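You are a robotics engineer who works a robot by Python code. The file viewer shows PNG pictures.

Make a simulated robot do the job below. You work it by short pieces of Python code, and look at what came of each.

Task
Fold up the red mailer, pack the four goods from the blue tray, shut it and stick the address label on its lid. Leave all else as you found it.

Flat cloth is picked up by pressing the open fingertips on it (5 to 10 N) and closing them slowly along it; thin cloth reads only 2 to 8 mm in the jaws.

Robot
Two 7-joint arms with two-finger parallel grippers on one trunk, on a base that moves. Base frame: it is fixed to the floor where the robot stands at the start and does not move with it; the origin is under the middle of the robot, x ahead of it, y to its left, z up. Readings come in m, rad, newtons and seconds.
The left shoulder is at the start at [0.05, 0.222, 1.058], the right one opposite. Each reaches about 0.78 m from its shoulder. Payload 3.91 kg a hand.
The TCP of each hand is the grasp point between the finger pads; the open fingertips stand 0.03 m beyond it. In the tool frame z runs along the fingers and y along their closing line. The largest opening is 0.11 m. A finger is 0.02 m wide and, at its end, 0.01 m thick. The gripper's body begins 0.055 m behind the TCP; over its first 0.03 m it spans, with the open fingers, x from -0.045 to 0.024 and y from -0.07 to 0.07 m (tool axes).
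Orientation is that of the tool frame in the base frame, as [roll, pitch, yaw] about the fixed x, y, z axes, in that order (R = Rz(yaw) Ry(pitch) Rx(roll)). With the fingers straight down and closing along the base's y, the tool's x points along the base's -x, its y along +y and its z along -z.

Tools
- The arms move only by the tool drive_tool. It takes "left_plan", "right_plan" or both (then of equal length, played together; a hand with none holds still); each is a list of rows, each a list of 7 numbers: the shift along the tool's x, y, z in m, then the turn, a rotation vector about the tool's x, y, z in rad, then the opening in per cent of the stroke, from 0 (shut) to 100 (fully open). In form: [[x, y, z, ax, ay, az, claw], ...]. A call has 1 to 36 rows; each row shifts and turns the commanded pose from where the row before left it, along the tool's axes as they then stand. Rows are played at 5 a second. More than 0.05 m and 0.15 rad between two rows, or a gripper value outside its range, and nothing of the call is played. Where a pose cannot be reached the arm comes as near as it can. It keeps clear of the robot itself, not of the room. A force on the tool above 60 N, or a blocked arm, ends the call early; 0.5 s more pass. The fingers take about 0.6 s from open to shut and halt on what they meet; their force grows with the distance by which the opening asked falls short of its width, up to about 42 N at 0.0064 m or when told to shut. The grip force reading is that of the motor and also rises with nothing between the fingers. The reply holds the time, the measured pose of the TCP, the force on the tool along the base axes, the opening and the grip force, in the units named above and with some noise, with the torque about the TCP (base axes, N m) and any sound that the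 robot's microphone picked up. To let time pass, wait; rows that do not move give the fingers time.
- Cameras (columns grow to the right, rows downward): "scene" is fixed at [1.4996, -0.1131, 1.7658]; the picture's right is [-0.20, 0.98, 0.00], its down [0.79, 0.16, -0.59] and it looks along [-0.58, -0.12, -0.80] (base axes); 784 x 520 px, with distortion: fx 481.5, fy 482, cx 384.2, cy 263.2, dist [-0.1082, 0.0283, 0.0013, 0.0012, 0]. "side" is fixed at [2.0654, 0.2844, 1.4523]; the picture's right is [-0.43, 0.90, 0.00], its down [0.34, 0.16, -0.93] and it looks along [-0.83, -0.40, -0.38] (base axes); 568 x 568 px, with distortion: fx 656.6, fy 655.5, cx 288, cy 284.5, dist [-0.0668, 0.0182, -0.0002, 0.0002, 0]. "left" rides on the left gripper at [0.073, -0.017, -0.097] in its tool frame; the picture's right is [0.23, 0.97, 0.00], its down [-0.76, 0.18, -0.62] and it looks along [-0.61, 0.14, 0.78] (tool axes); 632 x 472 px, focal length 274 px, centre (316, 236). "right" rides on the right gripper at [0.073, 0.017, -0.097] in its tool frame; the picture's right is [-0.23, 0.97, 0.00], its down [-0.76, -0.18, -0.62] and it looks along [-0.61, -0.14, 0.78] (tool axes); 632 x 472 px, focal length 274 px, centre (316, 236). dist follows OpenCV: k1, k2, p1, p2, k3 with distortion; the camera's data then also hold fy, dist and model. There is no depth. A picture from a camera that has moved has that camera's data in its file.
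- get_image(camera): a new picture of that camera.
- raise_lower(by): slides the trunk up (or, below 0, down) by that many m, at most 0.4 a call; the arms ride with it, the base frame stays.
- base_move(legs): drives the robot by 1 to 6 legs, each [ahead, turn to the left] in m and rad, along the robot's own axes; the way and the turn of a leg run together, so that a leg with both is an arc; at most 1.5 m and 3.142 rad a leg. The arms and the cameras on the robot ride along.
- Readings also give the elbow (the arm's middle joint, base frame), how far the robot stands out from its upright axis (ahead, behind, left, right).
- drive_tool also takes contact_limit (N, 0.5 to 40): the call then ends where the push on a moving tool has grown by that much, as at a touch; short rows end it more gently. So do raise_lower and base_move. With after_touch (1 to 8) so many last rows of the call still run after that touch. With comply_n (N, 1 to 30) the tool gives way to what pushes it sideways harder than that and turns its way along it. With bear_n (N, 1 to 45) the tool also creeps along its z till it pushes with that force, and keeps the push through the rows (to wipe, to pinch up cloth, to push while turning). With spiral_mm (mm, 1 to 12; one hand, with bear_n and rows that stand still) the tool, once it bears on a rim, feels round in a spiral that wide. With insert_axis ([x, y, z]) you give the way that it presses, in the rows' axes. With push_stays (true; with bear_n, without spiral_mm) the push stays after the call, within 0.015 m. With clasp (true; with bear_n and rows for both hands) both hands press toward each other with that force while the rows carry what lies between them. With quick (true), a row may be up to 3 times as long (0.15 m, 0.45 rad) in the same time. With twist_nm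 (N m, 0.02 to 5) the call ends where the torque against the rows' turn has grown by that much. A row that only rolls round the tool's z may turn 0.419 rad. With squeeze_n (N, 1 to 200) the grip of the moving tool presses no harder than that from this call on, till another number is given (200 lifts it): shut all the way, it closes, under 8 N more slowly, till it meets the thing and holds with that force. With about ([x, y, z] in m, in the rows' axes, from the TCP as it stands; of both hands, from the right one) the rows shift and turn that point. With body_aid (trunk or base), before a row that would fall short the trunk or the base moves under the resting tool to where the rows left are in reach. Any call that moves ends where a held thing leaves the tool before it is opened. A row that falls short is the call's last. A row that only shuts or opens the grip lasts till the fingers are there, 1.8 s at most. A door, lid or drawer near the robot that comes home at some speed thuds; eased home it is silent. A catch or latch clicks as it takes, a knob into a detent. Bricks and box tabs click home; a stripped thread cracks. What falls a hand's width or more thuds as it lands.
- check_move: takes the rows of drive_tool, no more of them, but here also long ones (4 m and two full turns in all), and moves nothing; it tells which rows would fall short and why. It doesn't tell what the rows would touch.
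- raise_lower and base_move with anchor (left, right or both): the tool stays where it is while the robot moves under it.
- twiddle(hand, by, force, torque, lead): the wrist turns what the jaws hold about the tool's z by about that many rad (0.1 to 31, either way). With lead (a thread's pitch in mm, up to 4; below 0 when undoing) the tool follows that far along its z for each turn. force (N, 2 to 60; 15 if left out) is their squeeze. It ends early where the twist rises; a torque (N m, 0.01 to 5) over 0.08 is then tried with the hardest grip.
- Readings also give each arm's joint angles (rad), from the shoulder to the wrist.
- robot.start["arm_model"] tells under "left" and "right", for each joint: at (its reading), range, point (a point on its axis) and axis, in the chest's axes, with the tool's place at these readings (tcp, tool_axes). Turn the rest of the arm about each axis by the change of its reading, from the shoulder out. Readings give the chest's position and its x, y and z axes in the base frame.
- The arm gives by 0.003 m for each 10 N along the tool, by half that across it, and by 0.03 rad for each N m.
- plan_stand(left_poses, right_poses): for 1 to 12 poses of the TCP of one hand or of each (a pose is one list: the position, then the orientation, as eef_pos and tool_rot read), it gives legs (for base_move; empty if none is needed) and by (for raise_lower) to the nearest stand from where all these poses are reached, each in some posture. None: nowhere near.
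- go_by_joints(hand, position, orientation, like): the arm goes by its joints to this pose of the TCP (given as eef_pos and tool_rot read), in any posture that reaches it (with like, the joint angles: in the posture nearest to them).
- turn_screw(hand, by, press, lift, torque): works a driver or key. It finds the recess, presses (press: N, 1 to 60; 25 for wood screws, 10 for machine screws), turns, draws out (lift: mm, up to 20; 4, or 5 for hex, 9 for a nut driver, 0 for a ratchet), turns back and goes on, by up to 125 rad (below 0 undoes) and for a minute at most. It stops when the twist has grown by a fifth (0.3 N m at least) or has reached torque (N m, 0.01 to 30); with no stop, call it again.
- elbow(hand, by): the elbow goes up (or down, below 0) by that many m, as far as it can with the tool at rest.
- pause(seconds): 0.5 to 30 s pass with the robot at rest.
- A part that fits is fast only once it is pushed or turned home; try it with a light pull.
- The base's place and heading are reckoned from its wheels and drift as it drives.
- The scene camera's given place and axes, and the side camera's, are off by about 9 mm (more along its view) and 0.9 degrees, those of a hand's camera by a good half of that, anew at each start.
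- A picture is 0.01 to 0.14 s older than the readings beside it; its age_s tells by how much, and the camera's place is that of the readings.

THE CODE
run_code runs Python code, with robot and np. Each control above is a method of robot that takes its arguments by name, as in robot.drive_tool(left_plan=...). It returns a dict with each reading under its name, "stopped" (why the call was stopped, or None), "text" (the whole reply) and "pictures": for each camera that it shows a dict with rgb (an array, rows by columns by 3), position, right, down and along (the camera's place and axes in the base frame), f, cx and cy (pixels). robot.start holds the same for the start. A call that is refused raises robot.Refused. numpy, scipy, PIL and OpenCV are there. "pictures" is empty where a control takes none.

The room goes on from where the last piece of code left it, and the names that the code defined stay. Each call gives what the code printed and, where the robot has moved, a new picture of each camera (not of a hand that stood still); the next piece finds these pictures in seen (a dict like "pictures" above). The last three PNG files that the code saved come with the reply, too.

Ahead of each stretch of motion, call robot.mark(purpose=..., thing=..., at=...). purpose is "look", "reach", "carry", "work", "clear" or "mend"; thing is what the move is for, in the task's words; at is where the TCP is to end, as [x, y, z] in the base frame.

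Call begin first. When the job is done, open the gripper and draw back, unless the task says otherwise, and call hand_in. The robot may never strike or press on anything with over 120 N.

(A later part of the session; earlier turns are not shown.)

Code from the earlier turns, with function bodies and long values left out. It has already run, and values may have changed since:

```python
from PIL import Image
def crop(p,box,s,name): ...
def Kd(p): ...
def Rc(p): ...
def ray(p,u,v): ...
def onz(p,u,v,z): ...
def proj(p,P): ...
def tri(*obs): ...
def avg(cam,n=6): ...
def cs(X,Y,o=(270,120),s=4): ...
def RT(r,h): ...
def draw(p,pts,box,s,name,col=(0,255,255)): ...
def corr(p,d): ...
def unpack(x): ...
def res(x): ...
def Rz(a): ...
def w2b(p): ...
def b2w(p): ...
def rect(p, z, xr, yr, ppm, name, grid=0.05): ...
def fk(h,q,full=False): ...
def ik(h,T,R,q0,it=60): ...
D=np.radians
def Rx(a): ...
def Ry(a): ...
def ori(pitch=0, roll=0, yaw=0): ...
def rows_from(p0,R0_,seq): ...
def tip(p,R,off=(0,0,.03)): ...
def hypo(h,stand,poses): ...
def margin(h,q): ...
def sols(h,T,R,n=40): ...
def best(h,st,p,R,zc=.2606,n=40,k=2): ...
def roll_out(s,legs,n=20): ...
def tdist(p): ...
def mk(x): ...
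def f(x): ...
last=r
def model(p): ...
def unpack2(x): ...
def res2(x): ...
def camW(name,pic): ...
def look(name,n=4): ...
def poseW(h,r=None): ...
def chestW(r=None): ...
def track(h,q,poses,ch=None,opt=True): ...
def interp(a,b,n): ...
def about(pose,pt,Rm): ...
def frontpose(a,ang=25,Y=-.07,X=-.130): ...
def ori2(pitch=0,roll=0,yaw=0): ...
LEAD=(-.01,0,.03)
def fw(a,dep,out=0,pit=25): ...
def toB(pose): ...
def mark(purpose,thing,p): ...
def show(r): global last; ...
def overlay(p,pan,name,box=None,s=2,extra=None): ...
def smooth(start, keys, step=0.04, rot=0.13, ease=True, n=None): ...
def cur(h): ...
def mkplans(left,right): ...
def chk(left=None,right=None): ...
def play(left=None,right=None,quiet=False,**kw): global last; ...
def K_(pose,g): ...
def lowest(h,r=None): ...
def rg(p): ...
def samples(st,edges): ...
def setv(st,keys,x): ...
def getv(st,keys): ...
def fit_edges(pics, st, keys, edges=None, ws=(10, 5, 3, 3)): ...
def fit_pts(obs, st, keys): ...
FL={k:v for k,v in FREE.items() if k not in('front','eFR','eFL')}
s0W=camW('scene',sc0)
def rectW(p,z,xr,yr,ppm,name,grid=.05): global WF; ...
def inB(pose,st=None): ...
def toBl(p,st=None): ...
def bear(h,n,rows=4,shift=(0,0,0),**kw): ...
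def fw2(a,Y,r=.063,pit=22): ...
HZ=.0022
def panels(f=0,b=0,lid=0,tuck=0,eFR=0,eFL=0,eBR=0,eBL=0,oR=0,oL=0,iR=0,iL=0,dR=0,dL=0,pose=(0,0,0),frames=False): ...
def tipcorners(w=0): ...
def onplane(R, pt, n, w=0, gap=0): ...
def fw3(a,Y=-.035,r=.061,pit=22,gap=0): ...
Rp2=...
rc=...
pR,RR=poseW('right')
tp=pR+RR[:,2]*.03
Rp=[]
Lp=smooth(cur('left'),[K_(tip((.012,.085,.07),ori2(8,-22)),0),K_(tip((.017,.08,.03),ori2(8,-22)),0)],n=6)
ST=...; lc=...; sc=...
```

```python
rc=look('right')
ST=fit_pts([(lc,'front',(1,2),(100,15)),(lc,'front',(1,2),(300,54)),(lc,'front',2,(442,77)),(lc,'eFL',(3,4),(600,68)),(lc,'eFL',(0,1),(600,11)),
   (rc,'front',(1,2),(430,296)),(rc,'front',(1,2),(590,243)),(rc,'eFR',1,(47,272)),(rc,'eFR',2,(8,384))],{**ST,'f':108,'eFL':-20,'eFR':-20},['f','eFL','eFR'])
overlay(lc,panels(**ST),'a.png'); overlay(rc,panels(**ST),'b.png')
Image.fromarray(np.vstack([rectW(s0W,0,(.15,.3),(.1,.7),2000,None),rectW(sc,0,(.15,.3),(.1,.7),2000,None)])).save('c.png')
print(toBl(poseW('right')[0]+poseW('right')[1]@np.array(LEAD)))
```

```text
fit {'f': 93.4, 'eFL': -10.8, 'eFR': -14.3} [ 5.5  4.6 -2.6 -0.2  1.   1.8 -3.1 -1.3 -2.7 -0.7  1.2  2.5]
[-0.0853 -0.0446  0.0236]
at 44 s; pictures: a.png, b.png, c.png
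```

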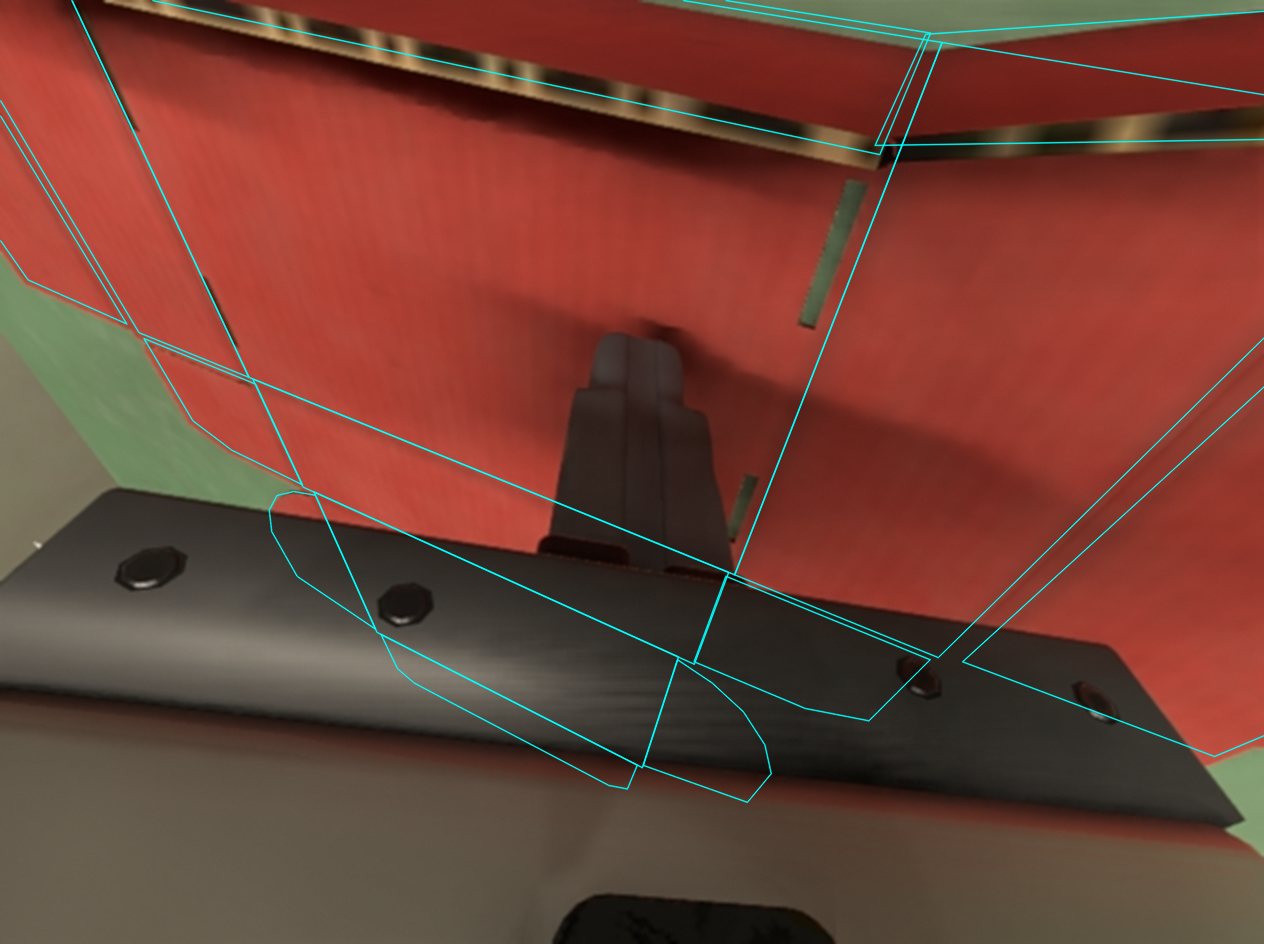

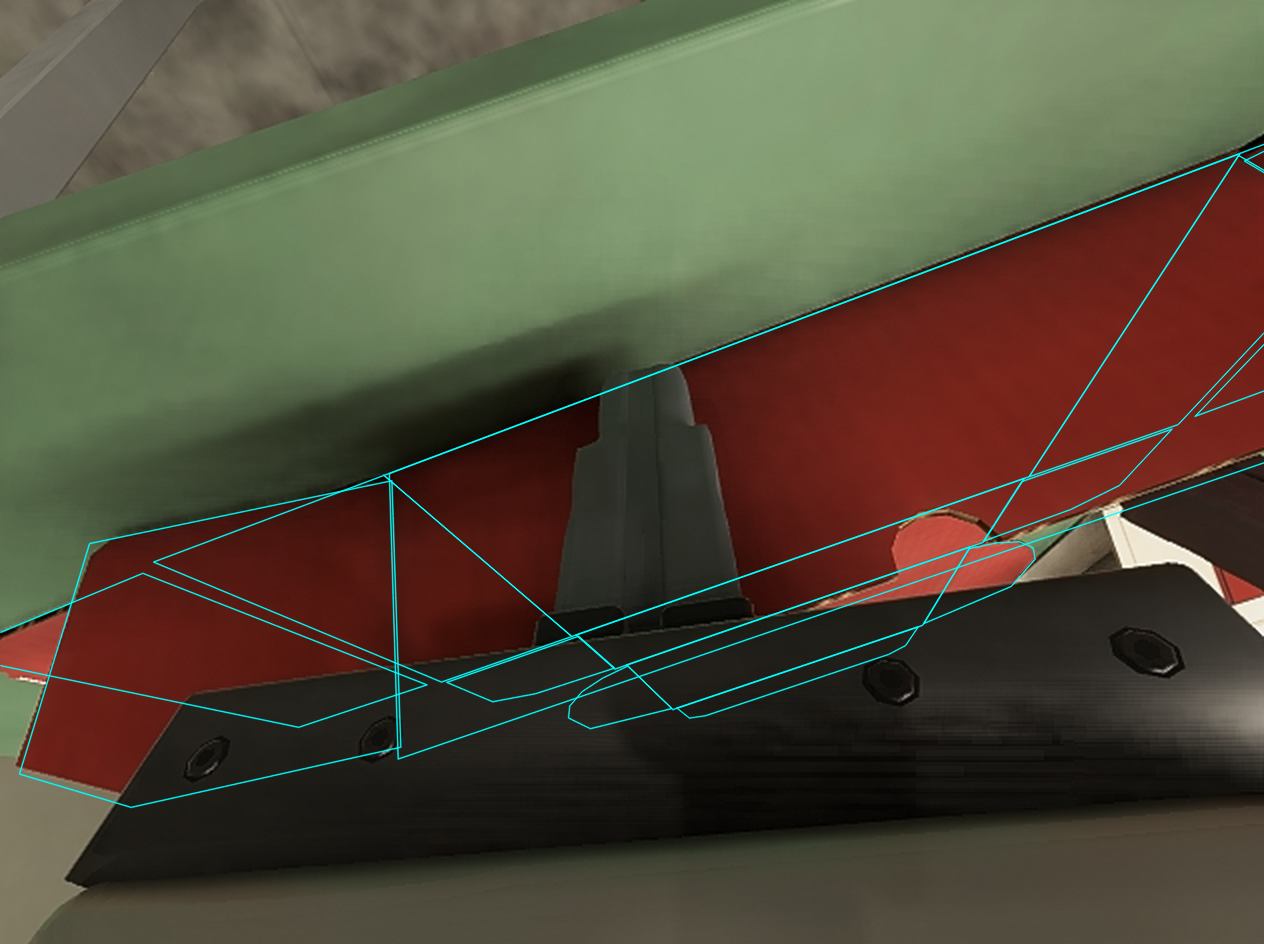

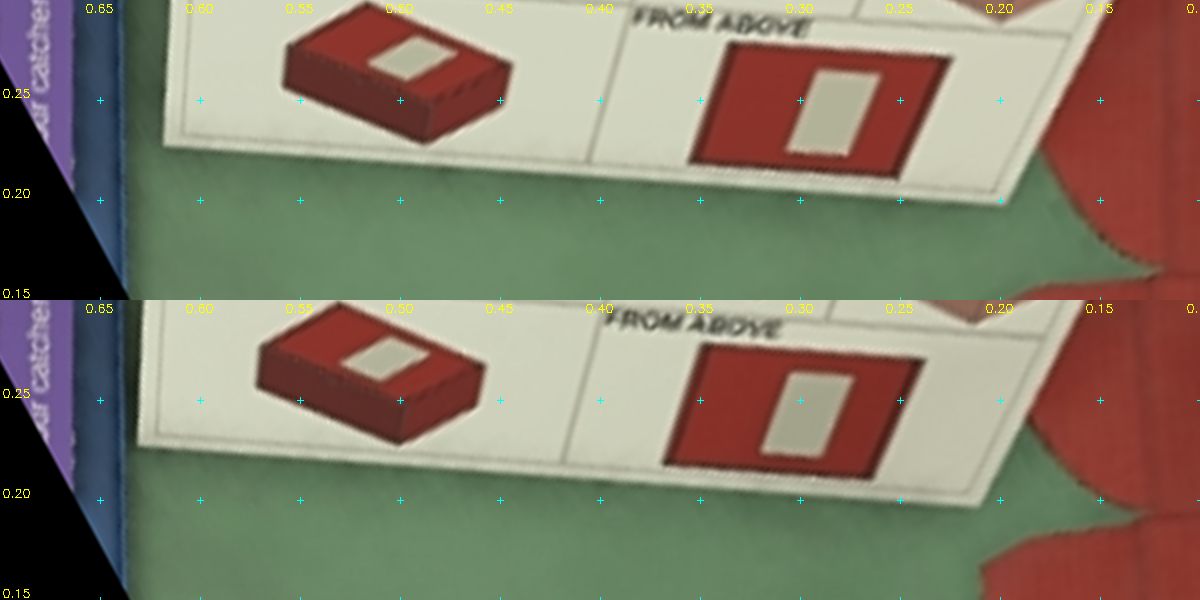

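```python
pR,RR=poseW('right')
Rp=smooth(cur('right'),[(pR+[-.014,-.006,.035],RR,0),K_(tip((-.065,-.09,.112),ori2(12,9)),20),K_(tip((.02,-.185,.105),ori2(5,5,3)),60)])
mark('reach','right back ear of the red mailer',Rp[-1][0]+[.09,0,0])
if chk(right=Rp):
    play(right=Rp,quiet=True)
    show(robot.base_move(legs=[[.09,0]],anchor='left'))
    sc=look('scene');sd=look('side');lc=look('left');rc=look('right')
    ST=fit_edges([sc,sd],ST,['x','y','yaw'],FL); overlay(rc,panels(**ST),'a.png'); overlay(lc,panels(**ST),'b.png')
    print(chestW())
```

```text
check: every row is in reach
t 48.1 stopped: None
left tcp [0.0142 0.0914 0.0562] tip [0.018  0.0801 0.0287] F [ 0.1  0.  -0.5] T [-0.02  0.02 -0.01] open 0.0003 grip 32.4 q [ 1.51  0.01 -1.59  1.33 -1.64  1.13 -1.88]
right tcp [ 0.1071 -0.1852  0.1346] tip [ 0.1096 -0.1825  0.1049] F [0.3 0.6 0.1] T [ 0.01  0.04 -0.01] open 0.0657 grip 0.1 q [ 1.32  0.84 -0.82  1.06  1.21 -1.87  0.07]
fit {'x': 38.67, 'y': -5.52, 'yaw': 4.52} n [109, 65] med 0.3
(array([-0.4495,  0.2154,  0.2588]), array([[ 0.9993, -0.0373,  0.0006],
       [ 0.0373,  0.9993,  0.0001],
       [-0.0006,  0.    ,  1.    ]]))
at 48 s; pictures: scene, right, side, a.png, b.png
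```

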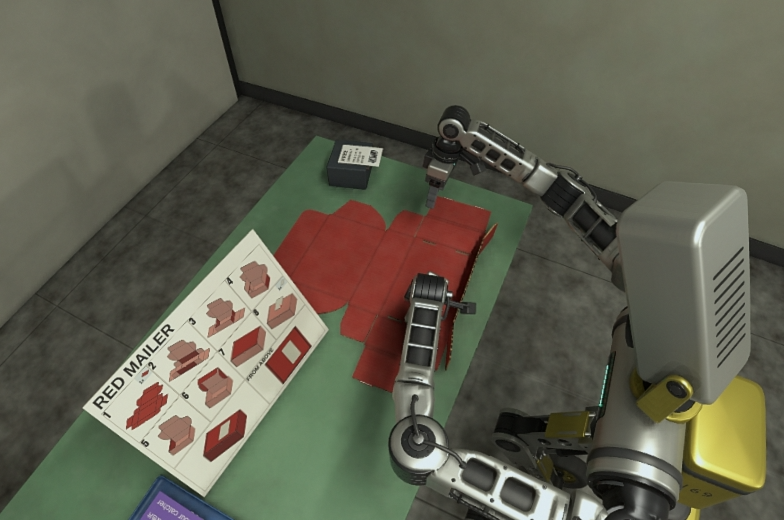

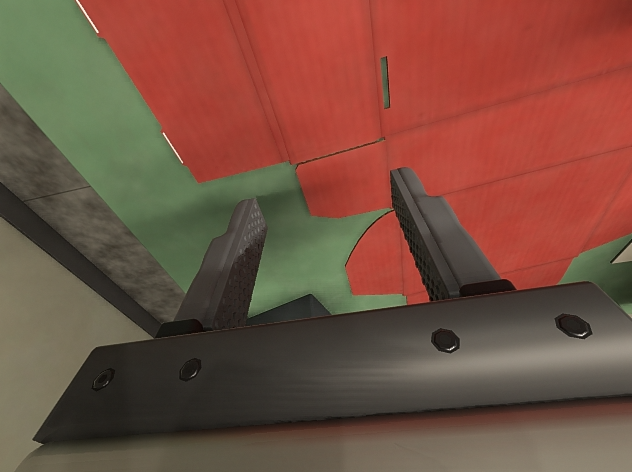

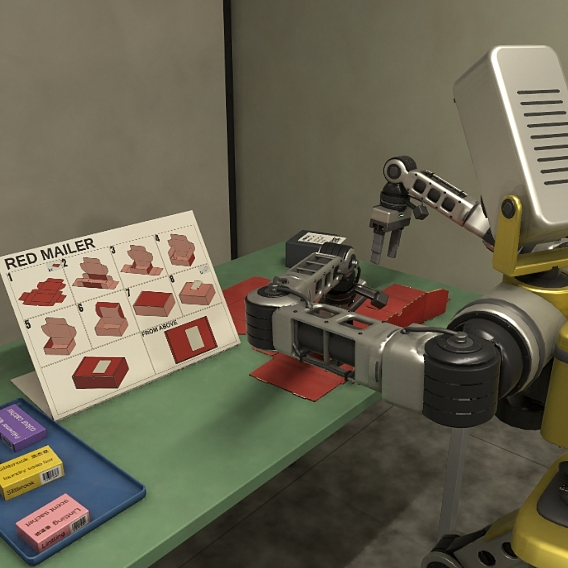

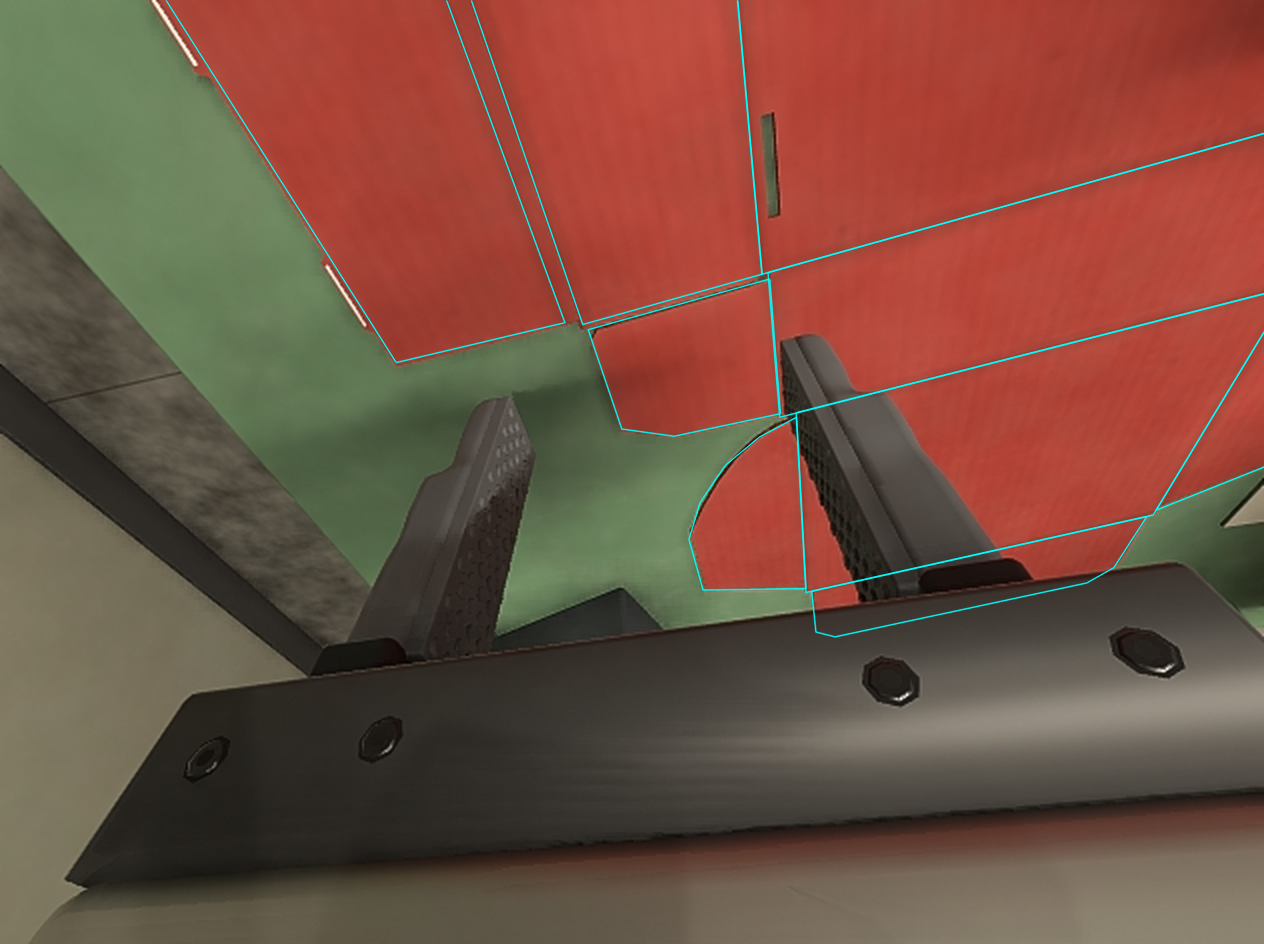

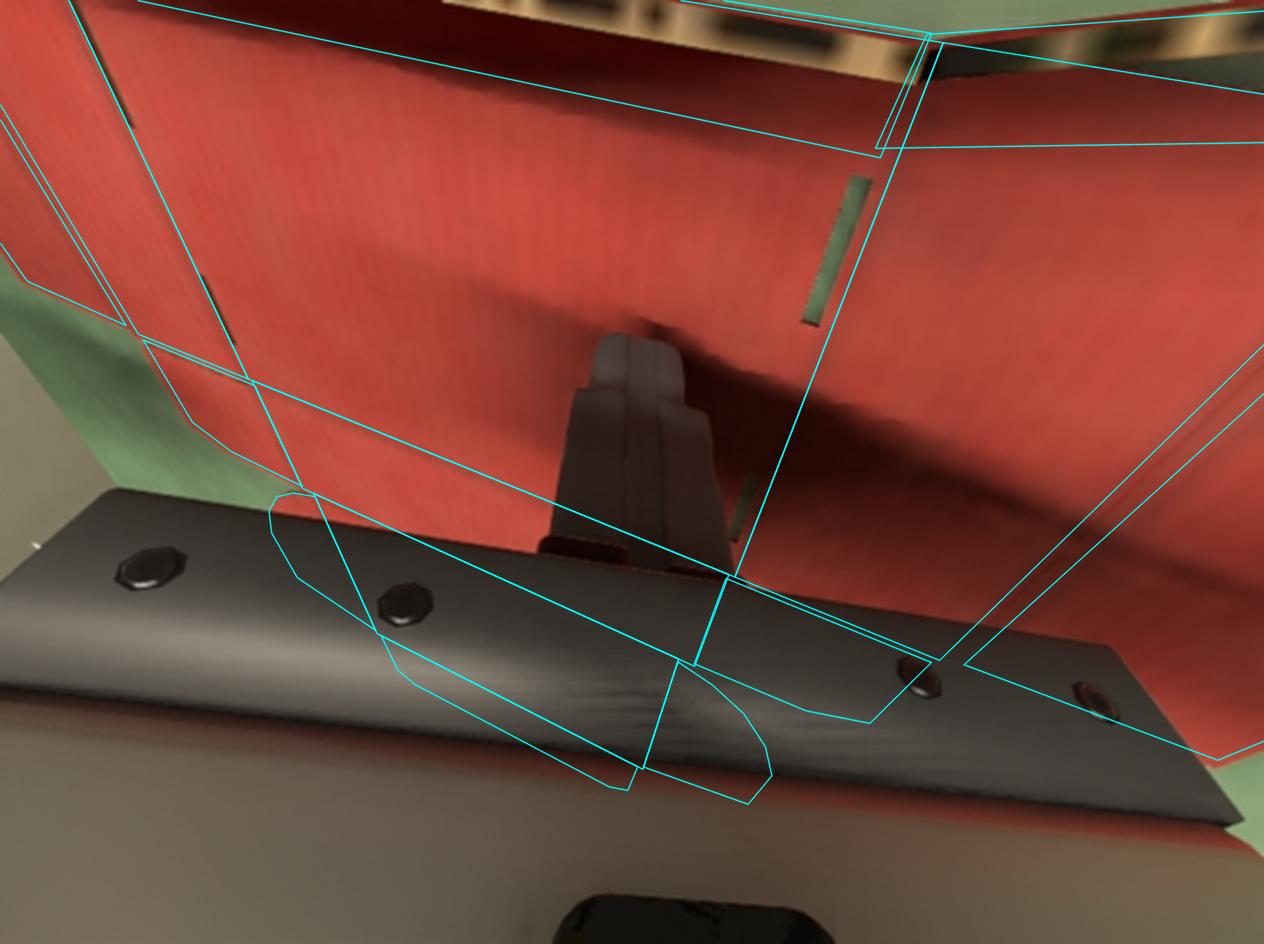

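```python
ST['f']=87
Lp=smooth(cur('left'),[K_(inB(tip((.012,.072,.0095),ori2(5,-22))),0)],n=2,ease=False)
mark('reach','floor panel of the red mailer',Lp[-1][0]); play(Lp,quiet=True)
mark('mend','red mailer, drawn back from the card',Lp[-1][0]+[-.035,-.025,-.003])
p,R=poseW('left'); dv=R.T@np.array([-.035,-.025,0])
rows=[[0]*7]*3+[(dv*w).tolist()+[0,0,0,0] for w in(.12,.25,.26,.25,.12)]
show(robot.drive_tool(left_plan=rows,bear_n=12,push_stays=True,insert_axis=(R.T@np.array([0,0,-1.])).tolist()))
show(bear('left',27,2))
sc=look('scene');sd=look('side');rc=look('right')
ST['pose']=(.005,-.03,4.5); ST=fit_edges([sc,sd,rc],ST,['x','y','yaw'],FL,ws=(14,8,4,3)); overlay(rc,panels(**ST),'a.png')
```

```text
t 51.0 stopped: None
left tcp [0.008  0.0533 0.032 ] tip [0.0114 0.0423 0.0044] F [ 4.1  4.4 12.6] T [ 0.07 -0.02 -0.03] open 0.0003 grip 32.5 q [ 1.47 -0.13 -1.61  1.18 -1.66  1.11 -1.8 ]
right tcp [ 0.1062 -0.1854  0.1341] tip [ 0.1087 -0.1827  0.1044] F [-0.4  0.7  0.5] T [-0.02 -0.02 -0.01] open 0.0657 grip 0.2 q [ 1.32  0.84 -0.82  1.06  1.21 -1.87  0.07]
  >> left joints allow a turn about the tool's z of: [1.222, -4.887]
t 51.7 stopped: None
left tcp [0.0078 0.0534 0.0315] tip [0.0114 0.0423 0.0039] F [ 2.5  6.6 25. ] T [0.04 0.09 0.03] open 0.0003 grip 32.2 q [ 1.47 -0.13 -1.61  1.18 -1.66  1.1  -1.8 ]
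right tcp [ 0.1062 -0.1837  0.1363] tip [ 0.1087 -0.181   0.1066] F [ 0.2  0.9 -0.4] T [0.02 0.03 0.04] open 0.0657 grip 0.0 q [ 1.32  0.84 -0.82  1.06  1.21 -1.87  0.07]
  >> left joints allow a turn about the tool's z of: [1.047, -4.887]
fit {'x': 9.0, 'y': -30.12, 'yaw': 5.58} n [126, 82, 60] med 0.34
at 52 s; pictures: scene, left, side, a.png
```

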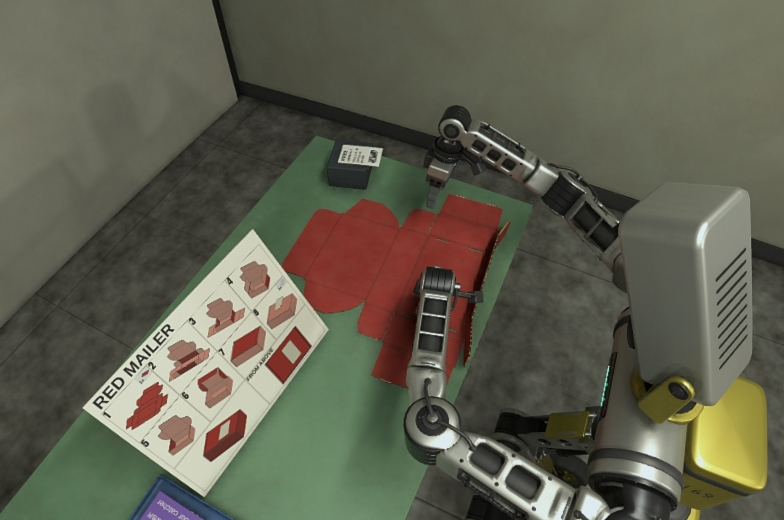

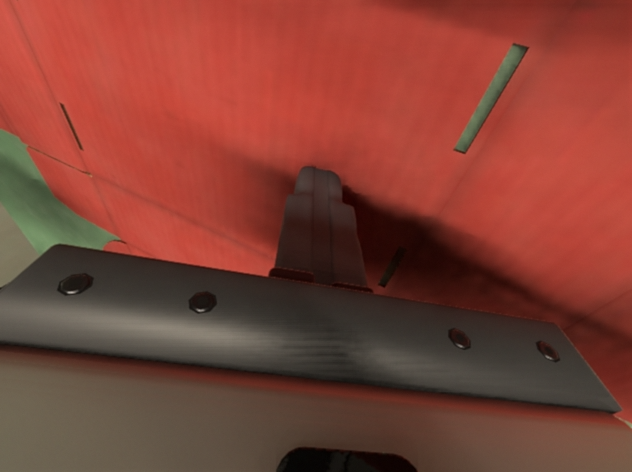

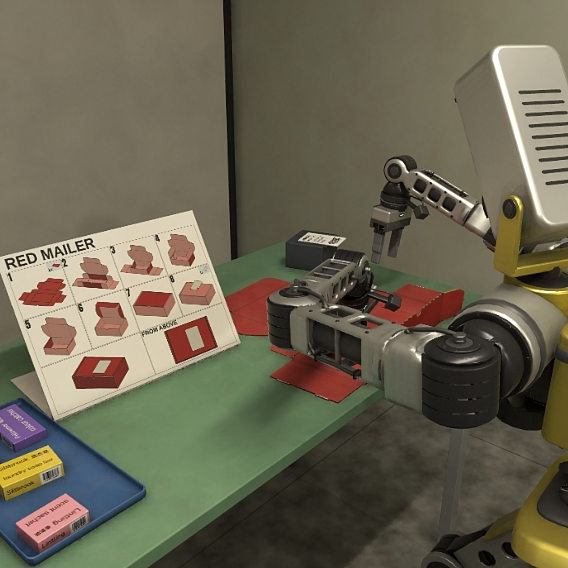

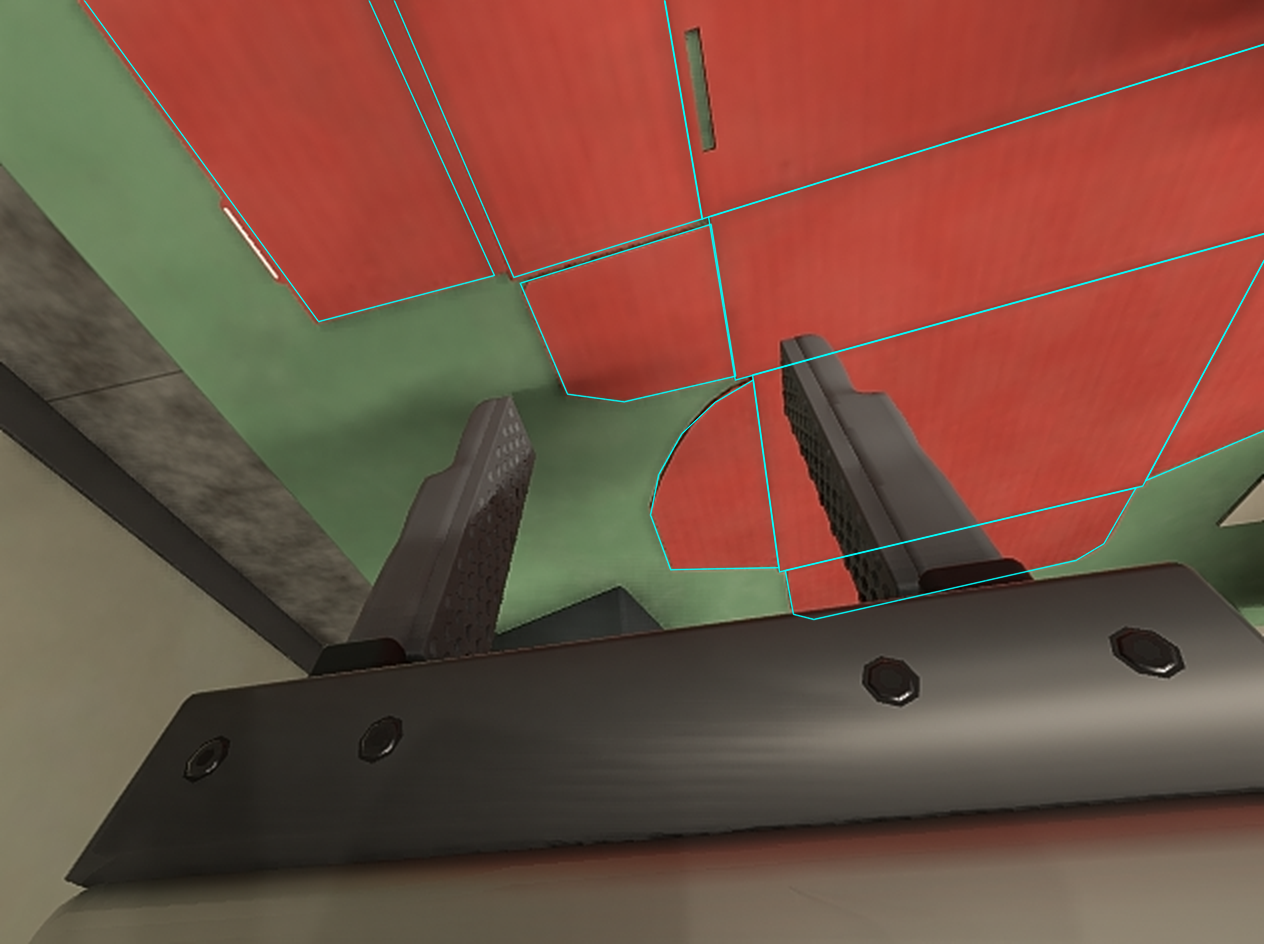

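```python
def padpose(pt,R,g,side):
    # the tip edge of the pad on the tool's +y (side=1) or -y (side=-1) finger at pt
    return tip(pt,R,(0,side*g*.0011/2,.03))
def padpt(h,side,r=None):
    p,R=poseW(h,r); return toBl(p+R@np.array([0,side*(r or last)[h+'_opening']/2,.03]))
Re=ori2(0,4)
Rp=smooth(cur('right'),[K_(inB(padpose((.115,-.212,.04),Re,70,-1)),70),K_(inB(padpose((.115,-.2095,.007),Re,70,-1)),70)])
mark('reach','right back ear of the red mailer',Rp[-1][0]-[0,0,.007])
if chk(right=Rp):
    play(right=Rp,quiet=True); print(padpt('right',-1))
    p,R=poseW('right'); play(right=[(p-[0,0,z],R,70) for z in(.002,.004,.006,.008,.010)],contact_limit=2.5); print(padpt('right',-1))
    crop(avg('right',4),(170,130,400,280),5,'a.png')
```

```text
check: every row is in reach
[ 0.114  -0.2121  0.0069]
t 54.9 stopped: stopped in row 4 (right hand): the force on the tool changed by as much as was asked; the commanded pose now lies on the row's line, as far along as the tool got
left tcp [0.0078 0.0534 0.0315] tip [0.0114 0.0422 0.004 ] F [ 3.8  5.7 26.3] T [-0.01  0.08 -0.01] open 0.0003 grip 32.6 q [ 1.46 -0.13 -1.61  1.18 -1.66  1.1  -1.8 ]
right tcp [ 0.1405 -0.1938  0.0325] tip [ 0.1404 -0.1919  0.0026] F [-1.3  0.4  1.3] T [-0.07  0.01 -0.04] open 0.0769 grip 0.2 q [ 1.31  0.62 -0.89  0.57  1.09 -1.67 -0.21]
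  >> right joints allow a turn about the tool's z of: [3.316, -2.793]
  >> stopped in row 4 (right hand): the force on the tool changed by as much as was asked; the commanded pose now lies on the row's line, as far along as the tool got
[ 0.115  -0.2121  0.0001]
at 55 s; pictures: scene, right, side, a.png
```

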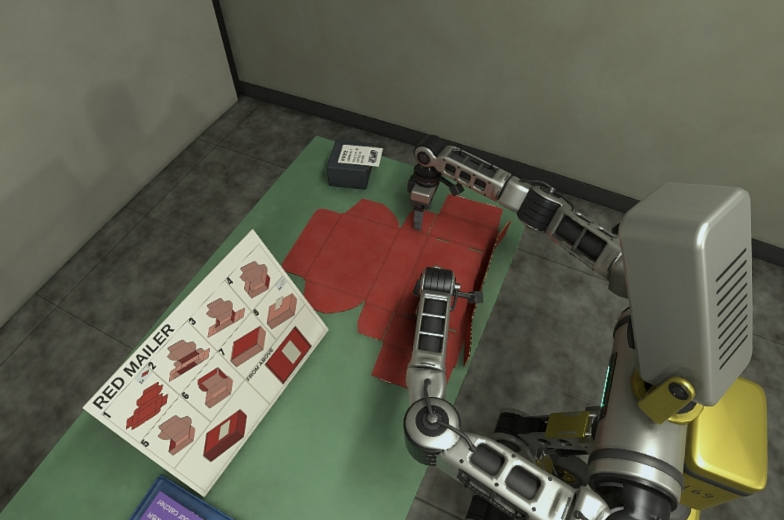

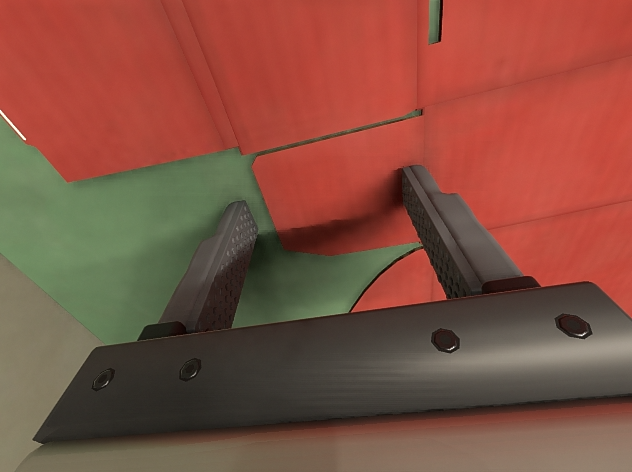

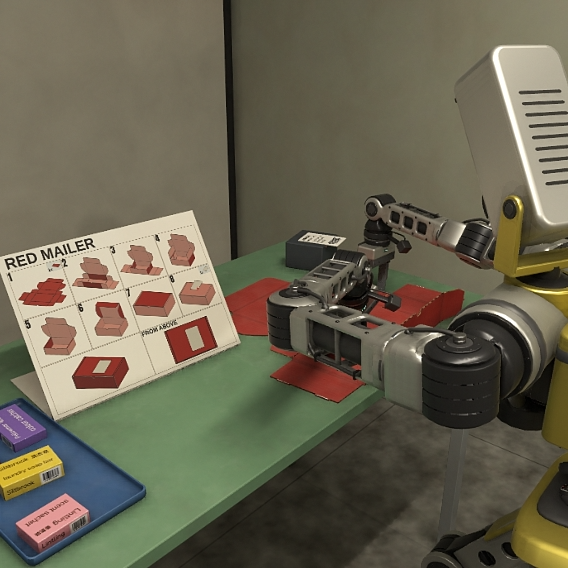

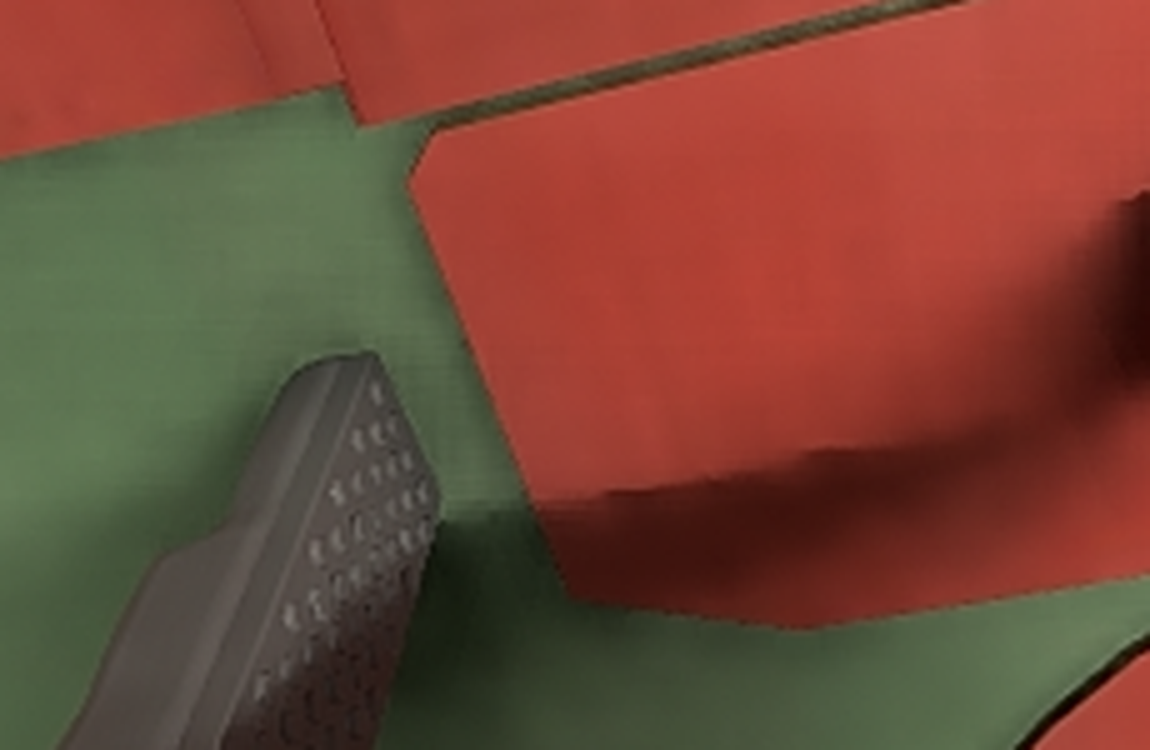

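```python
p,R=poseW('right'); ey=Rz(D(ST['pose'][2]))@np.array([0,1.,0])
mark('work','lift the right back ear of the red mailer',p+ey*.035+[0,0,.055])
play(right=[(p+ey*d,R,70) for d in(.003,.006,.008,.010,.012)],contact_limit=5); c=padpt('right',-1); print(c)
```

```text
t 56.4 stopped: None
left tcp [0.0078 0.0533 0.0315] tip [0.0114 0.0422 0.0039] F [ 3.6  6.9 26.3] T [0.01 0.08 0.04] open 0.0003 grip 32.3 q [ 1.46 -0.13 -1.61  1.18 -1.66  1.1  -1.8 ]
right tcp [ 0.14   -0.1829  0.0344] tip [ 0.14   -0.1809  0.0045] F [ 2.3 -3.8  0.1] T [-0.1  -0.07  0.02] open 0.0775 grip 2.3 q [ 1.29  0.63 -0.89  0.64  1.09 -1.68 -0.16]
  >> right joints allow a turn about the tool's z of: [3.142, -2.793]
[ 0.1156 -0.2015  0.002 ]
at 56 s; pictures: scene, right, side
```

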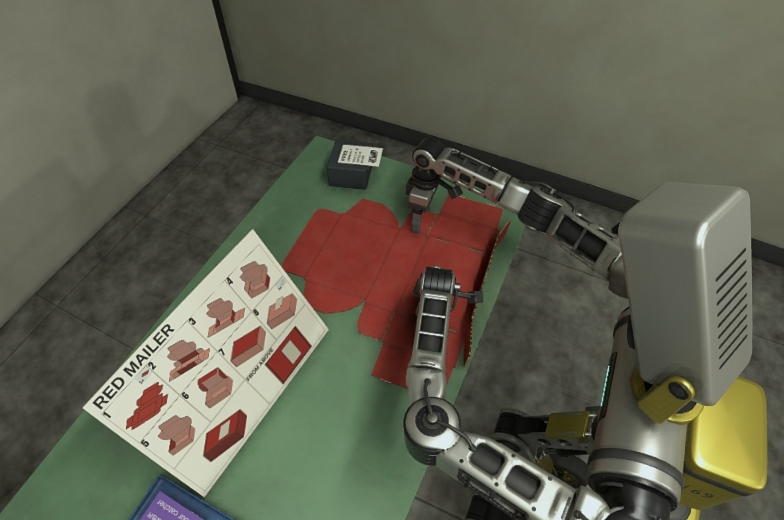

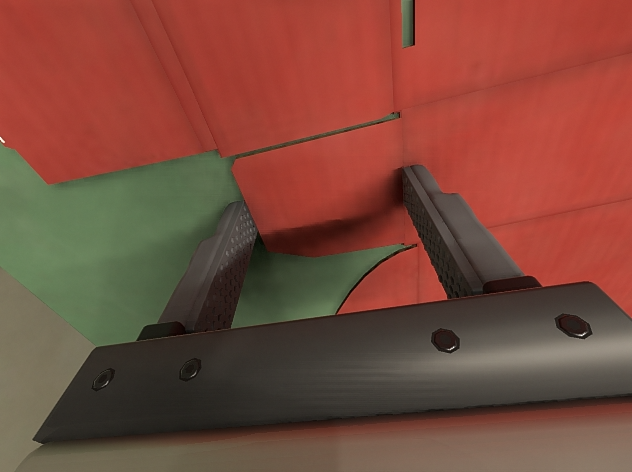

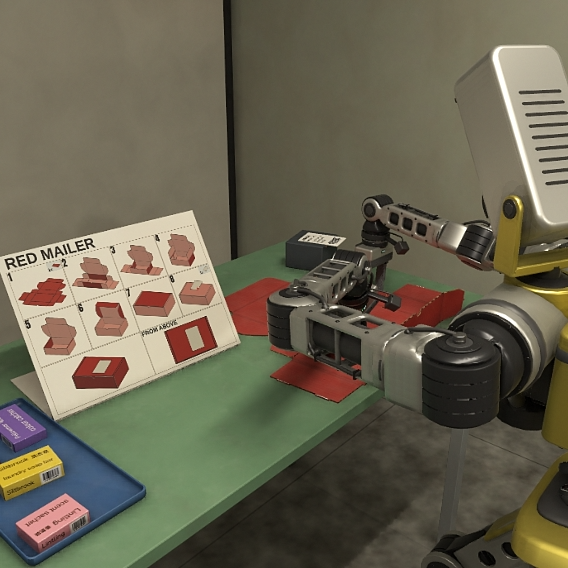

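```python
sc=look('scene');sd=look('side');rc=look('right')
ST2=fit_edges([sc,sd],ST,['x','y','yaw'],FL); ST3=fit_edges([rc],ST,['x','y','yaw'],FL)
crop(rc,(190,140,330,280),8,'a.png')
for i in range(4): print(robot.get_image(camera='right')['pictures']['right']['position'])
```

```text
fit {'x': 8.51, 'y': -28.85, 'yaw': 5.33} n [119, 78] med 0.23
fit {'x': 8.91, 'y': -31.0, 'yaw': 5.72} n [23] med 0.33
[ 0.6458 -0.1026  0.9325]
[ 0.6458 -0.1026  0.9325]
[ 0.6458 -0.1026  0.9325]
[ 0.6458 -0.1026  0.9325]
at 56 s; pictures: a.png
```

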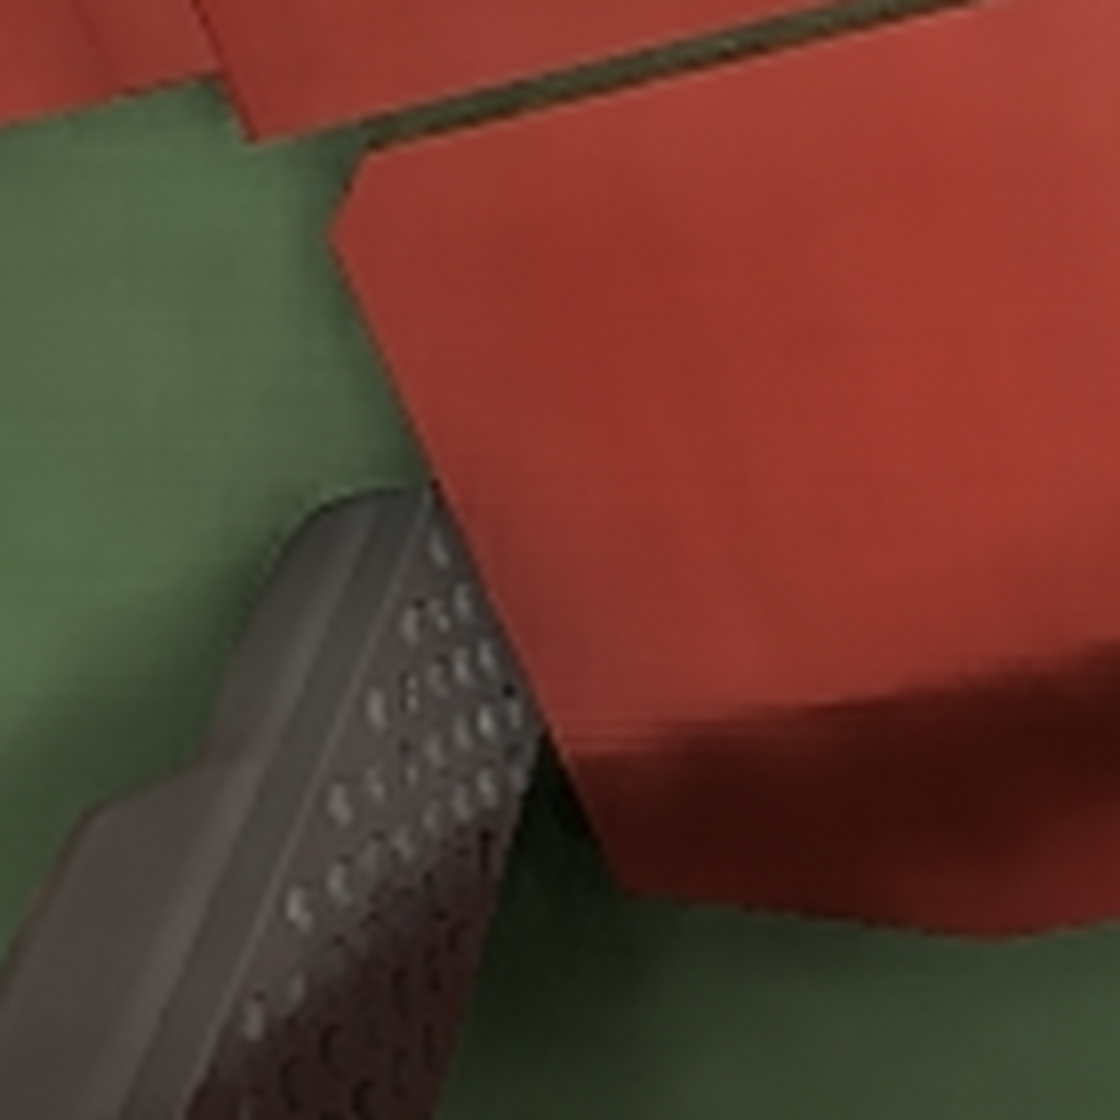

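```python
p,R=poseW('right'); ez=np.array([0,0,1.])
def arc(e,L=.08,ex=0): e=D(e); return ey*(L-(L-ex)*np.cos(e))+ez*(L-ex)*np.sin(e)
Rp=[(p+arc(e,ex=x),R,70) for e,x in((4,.0005),(12,.001),(23,.0013),(35,.0016),(46,.002),(55,.002))]
play(right=Rp); print(padpt('right',-1))
crop(avg('right',4),(170,100,450,300),4,'a.png')
```

```text
t 58.1 stopped: None
left tcp [0.0077 0.0533 0.0315] tip [0.0113 0.0421 0.0039] F [ 2.9  6.4 26.4] T [-0.01  0.03 -0.01] open 0.0003 grip 32.3 q [ 1.46 -0.13 -1.61  1.18 -1.66  1.1  -1.8 ]
right tcp [ 0.1353 -0.1455  0.0994] tip [ 0.1352 -0.1435  0.0695] F [-1.1 -0.6 -0.8] T [ 0.05  0.02 -0.02] open 0.0769 grip 0.1 q [ 1.35  0.64 -0.86  0.81  1.1  -1.85 -0.01]
  >> right joints allow a turn about the tool's z of: [3.142, -2.967]
[ 0.1147 -0.1635  0.0669]
at 58 s; pictures: scene, right, side, a.png
```

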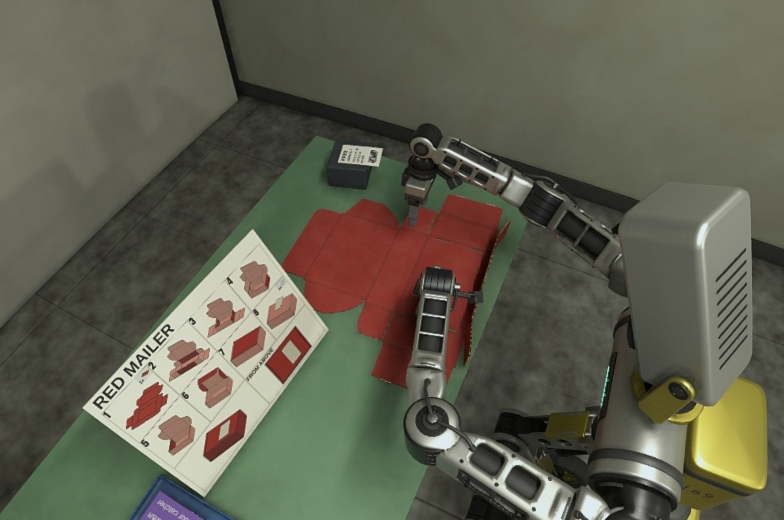

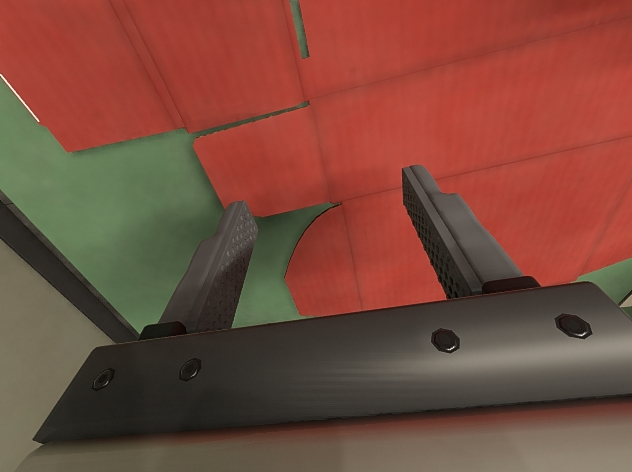

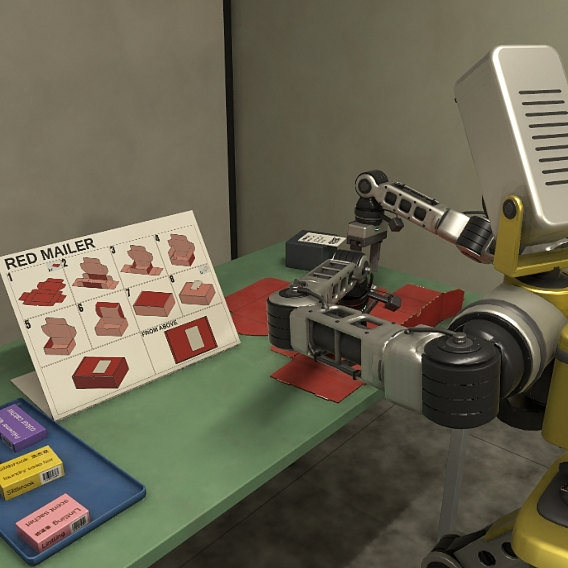

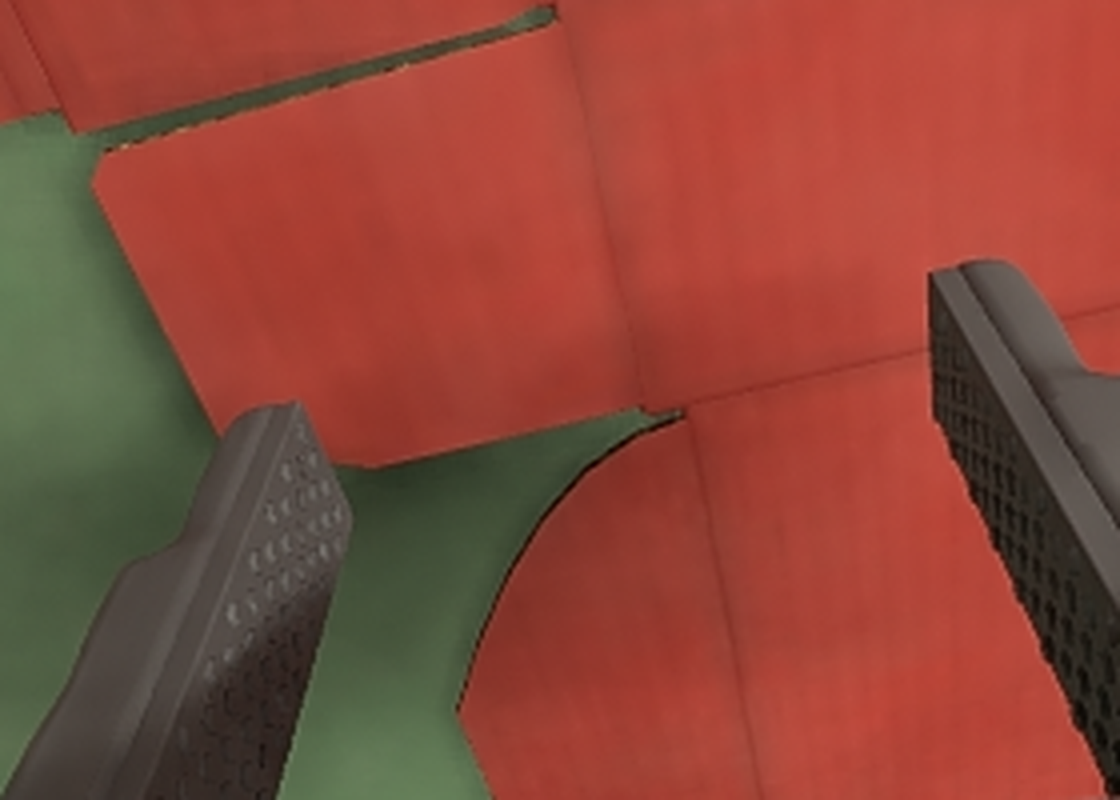

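```python
sc=look('scene');sd=look('side');rc=look('right')
FL2={k:v for k,v in FL.items() if k!='eBR'}
ST=fit_edges([sc,sd,rc],ST,['x','y','yaw'],FL2)
o=(170,100)
ST=fit_pts([(rc,'eBR',(0,1),cs(130,146,o,4)),(rc,'eBR',(1,2),cs(100,200,o,4)),(rc,'eBR',(1,2),cs(210,415,o,4)),(rc,'eBR',3,cs(375,468,o,4))],{**ST,'eBR':5},['eBR'])
overlay(rc,panels(**ST),'a.png',(170,80,450,300),4)
```

```text
fit {'x': 8.74, 'y': -29.18, 'yaw': 5.46} n [114, 77, 25] med 0.29
fit {'eBR': 7.1} [0.5 0.9 0.6 0.9 1.1]
at 58 s; pictures: a.png
```

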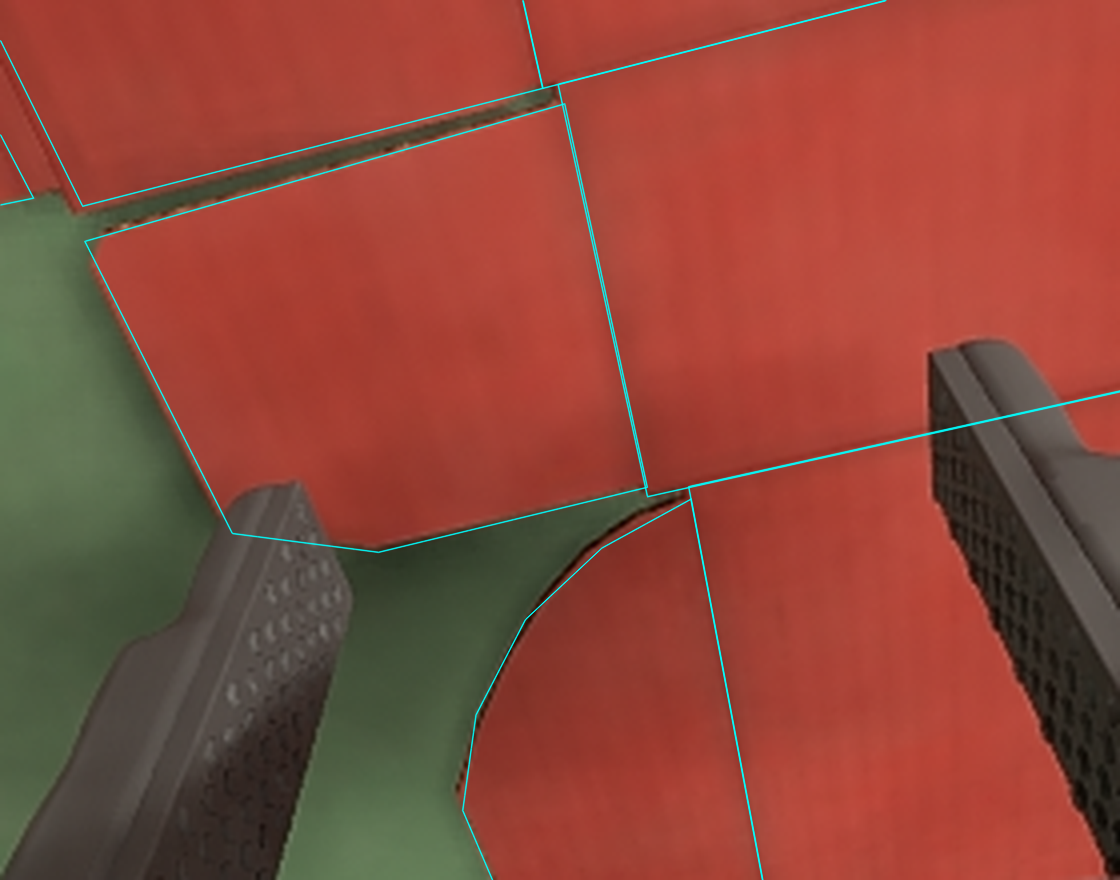

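```python
def padc(pt,R,g,side,x=.01): return tip(pt,R,(x,side*g*.0011/2,.03))
def earpose(e,dep,rho,pit,g,out=0,X=.118):
    e_=D(e); E=np.array([X,-.1245-.08*np.cos(e_)-.0022*np.sin(e_),.0022+.08*np.sin(e_)-.0022*np.cos(e_)])
    if e<90-rho: c=E+dep*np.array([0,np.sin(D(rho)),-np.cos(D(rho))])
    else: c=E+dep*np.array([0,np.cos(e_),-np.sin(e_)])
    c[1]-=out
    return K_(inB(padc(c,ori(pit,rho),g,-1)),g)
A=smooth(cur('right'),[K_(inB(padc((.116,-.214,.035),ori(14,18),50,-1)),50),K_(inB(padc((.116,-.214,.0065),ori(18,25),45,-1)),45)])
B=[K_(inB(padc((.116,-.206,.0048),ori(18,25),45,-1)),45)]+[earpose(e,d,r,18,45) for e,d,r in((8,.006,25),(13,.008,25),(22,.011,25),(34,.015,24),(48,.019,21),(63,.021,16),(78,.021,9),(92,.021,3),(104,.02,0))]
mark('work','fold the right back ear of the red mailer',B[-1][0])
if chk(right=A+B):
    play(right=A,quiet=True); p,R=poseW('right'); print(toBl(p+R@np.array([.01,-.02475,.03])))
    crop(avg('right',4),(170,100,450,300),4,'a.png')
```

```text
check: every row is in reach
[ 0.1172 -0.2155  0.0065]
at 60 s; pictures: scene, right, side, a.png
```

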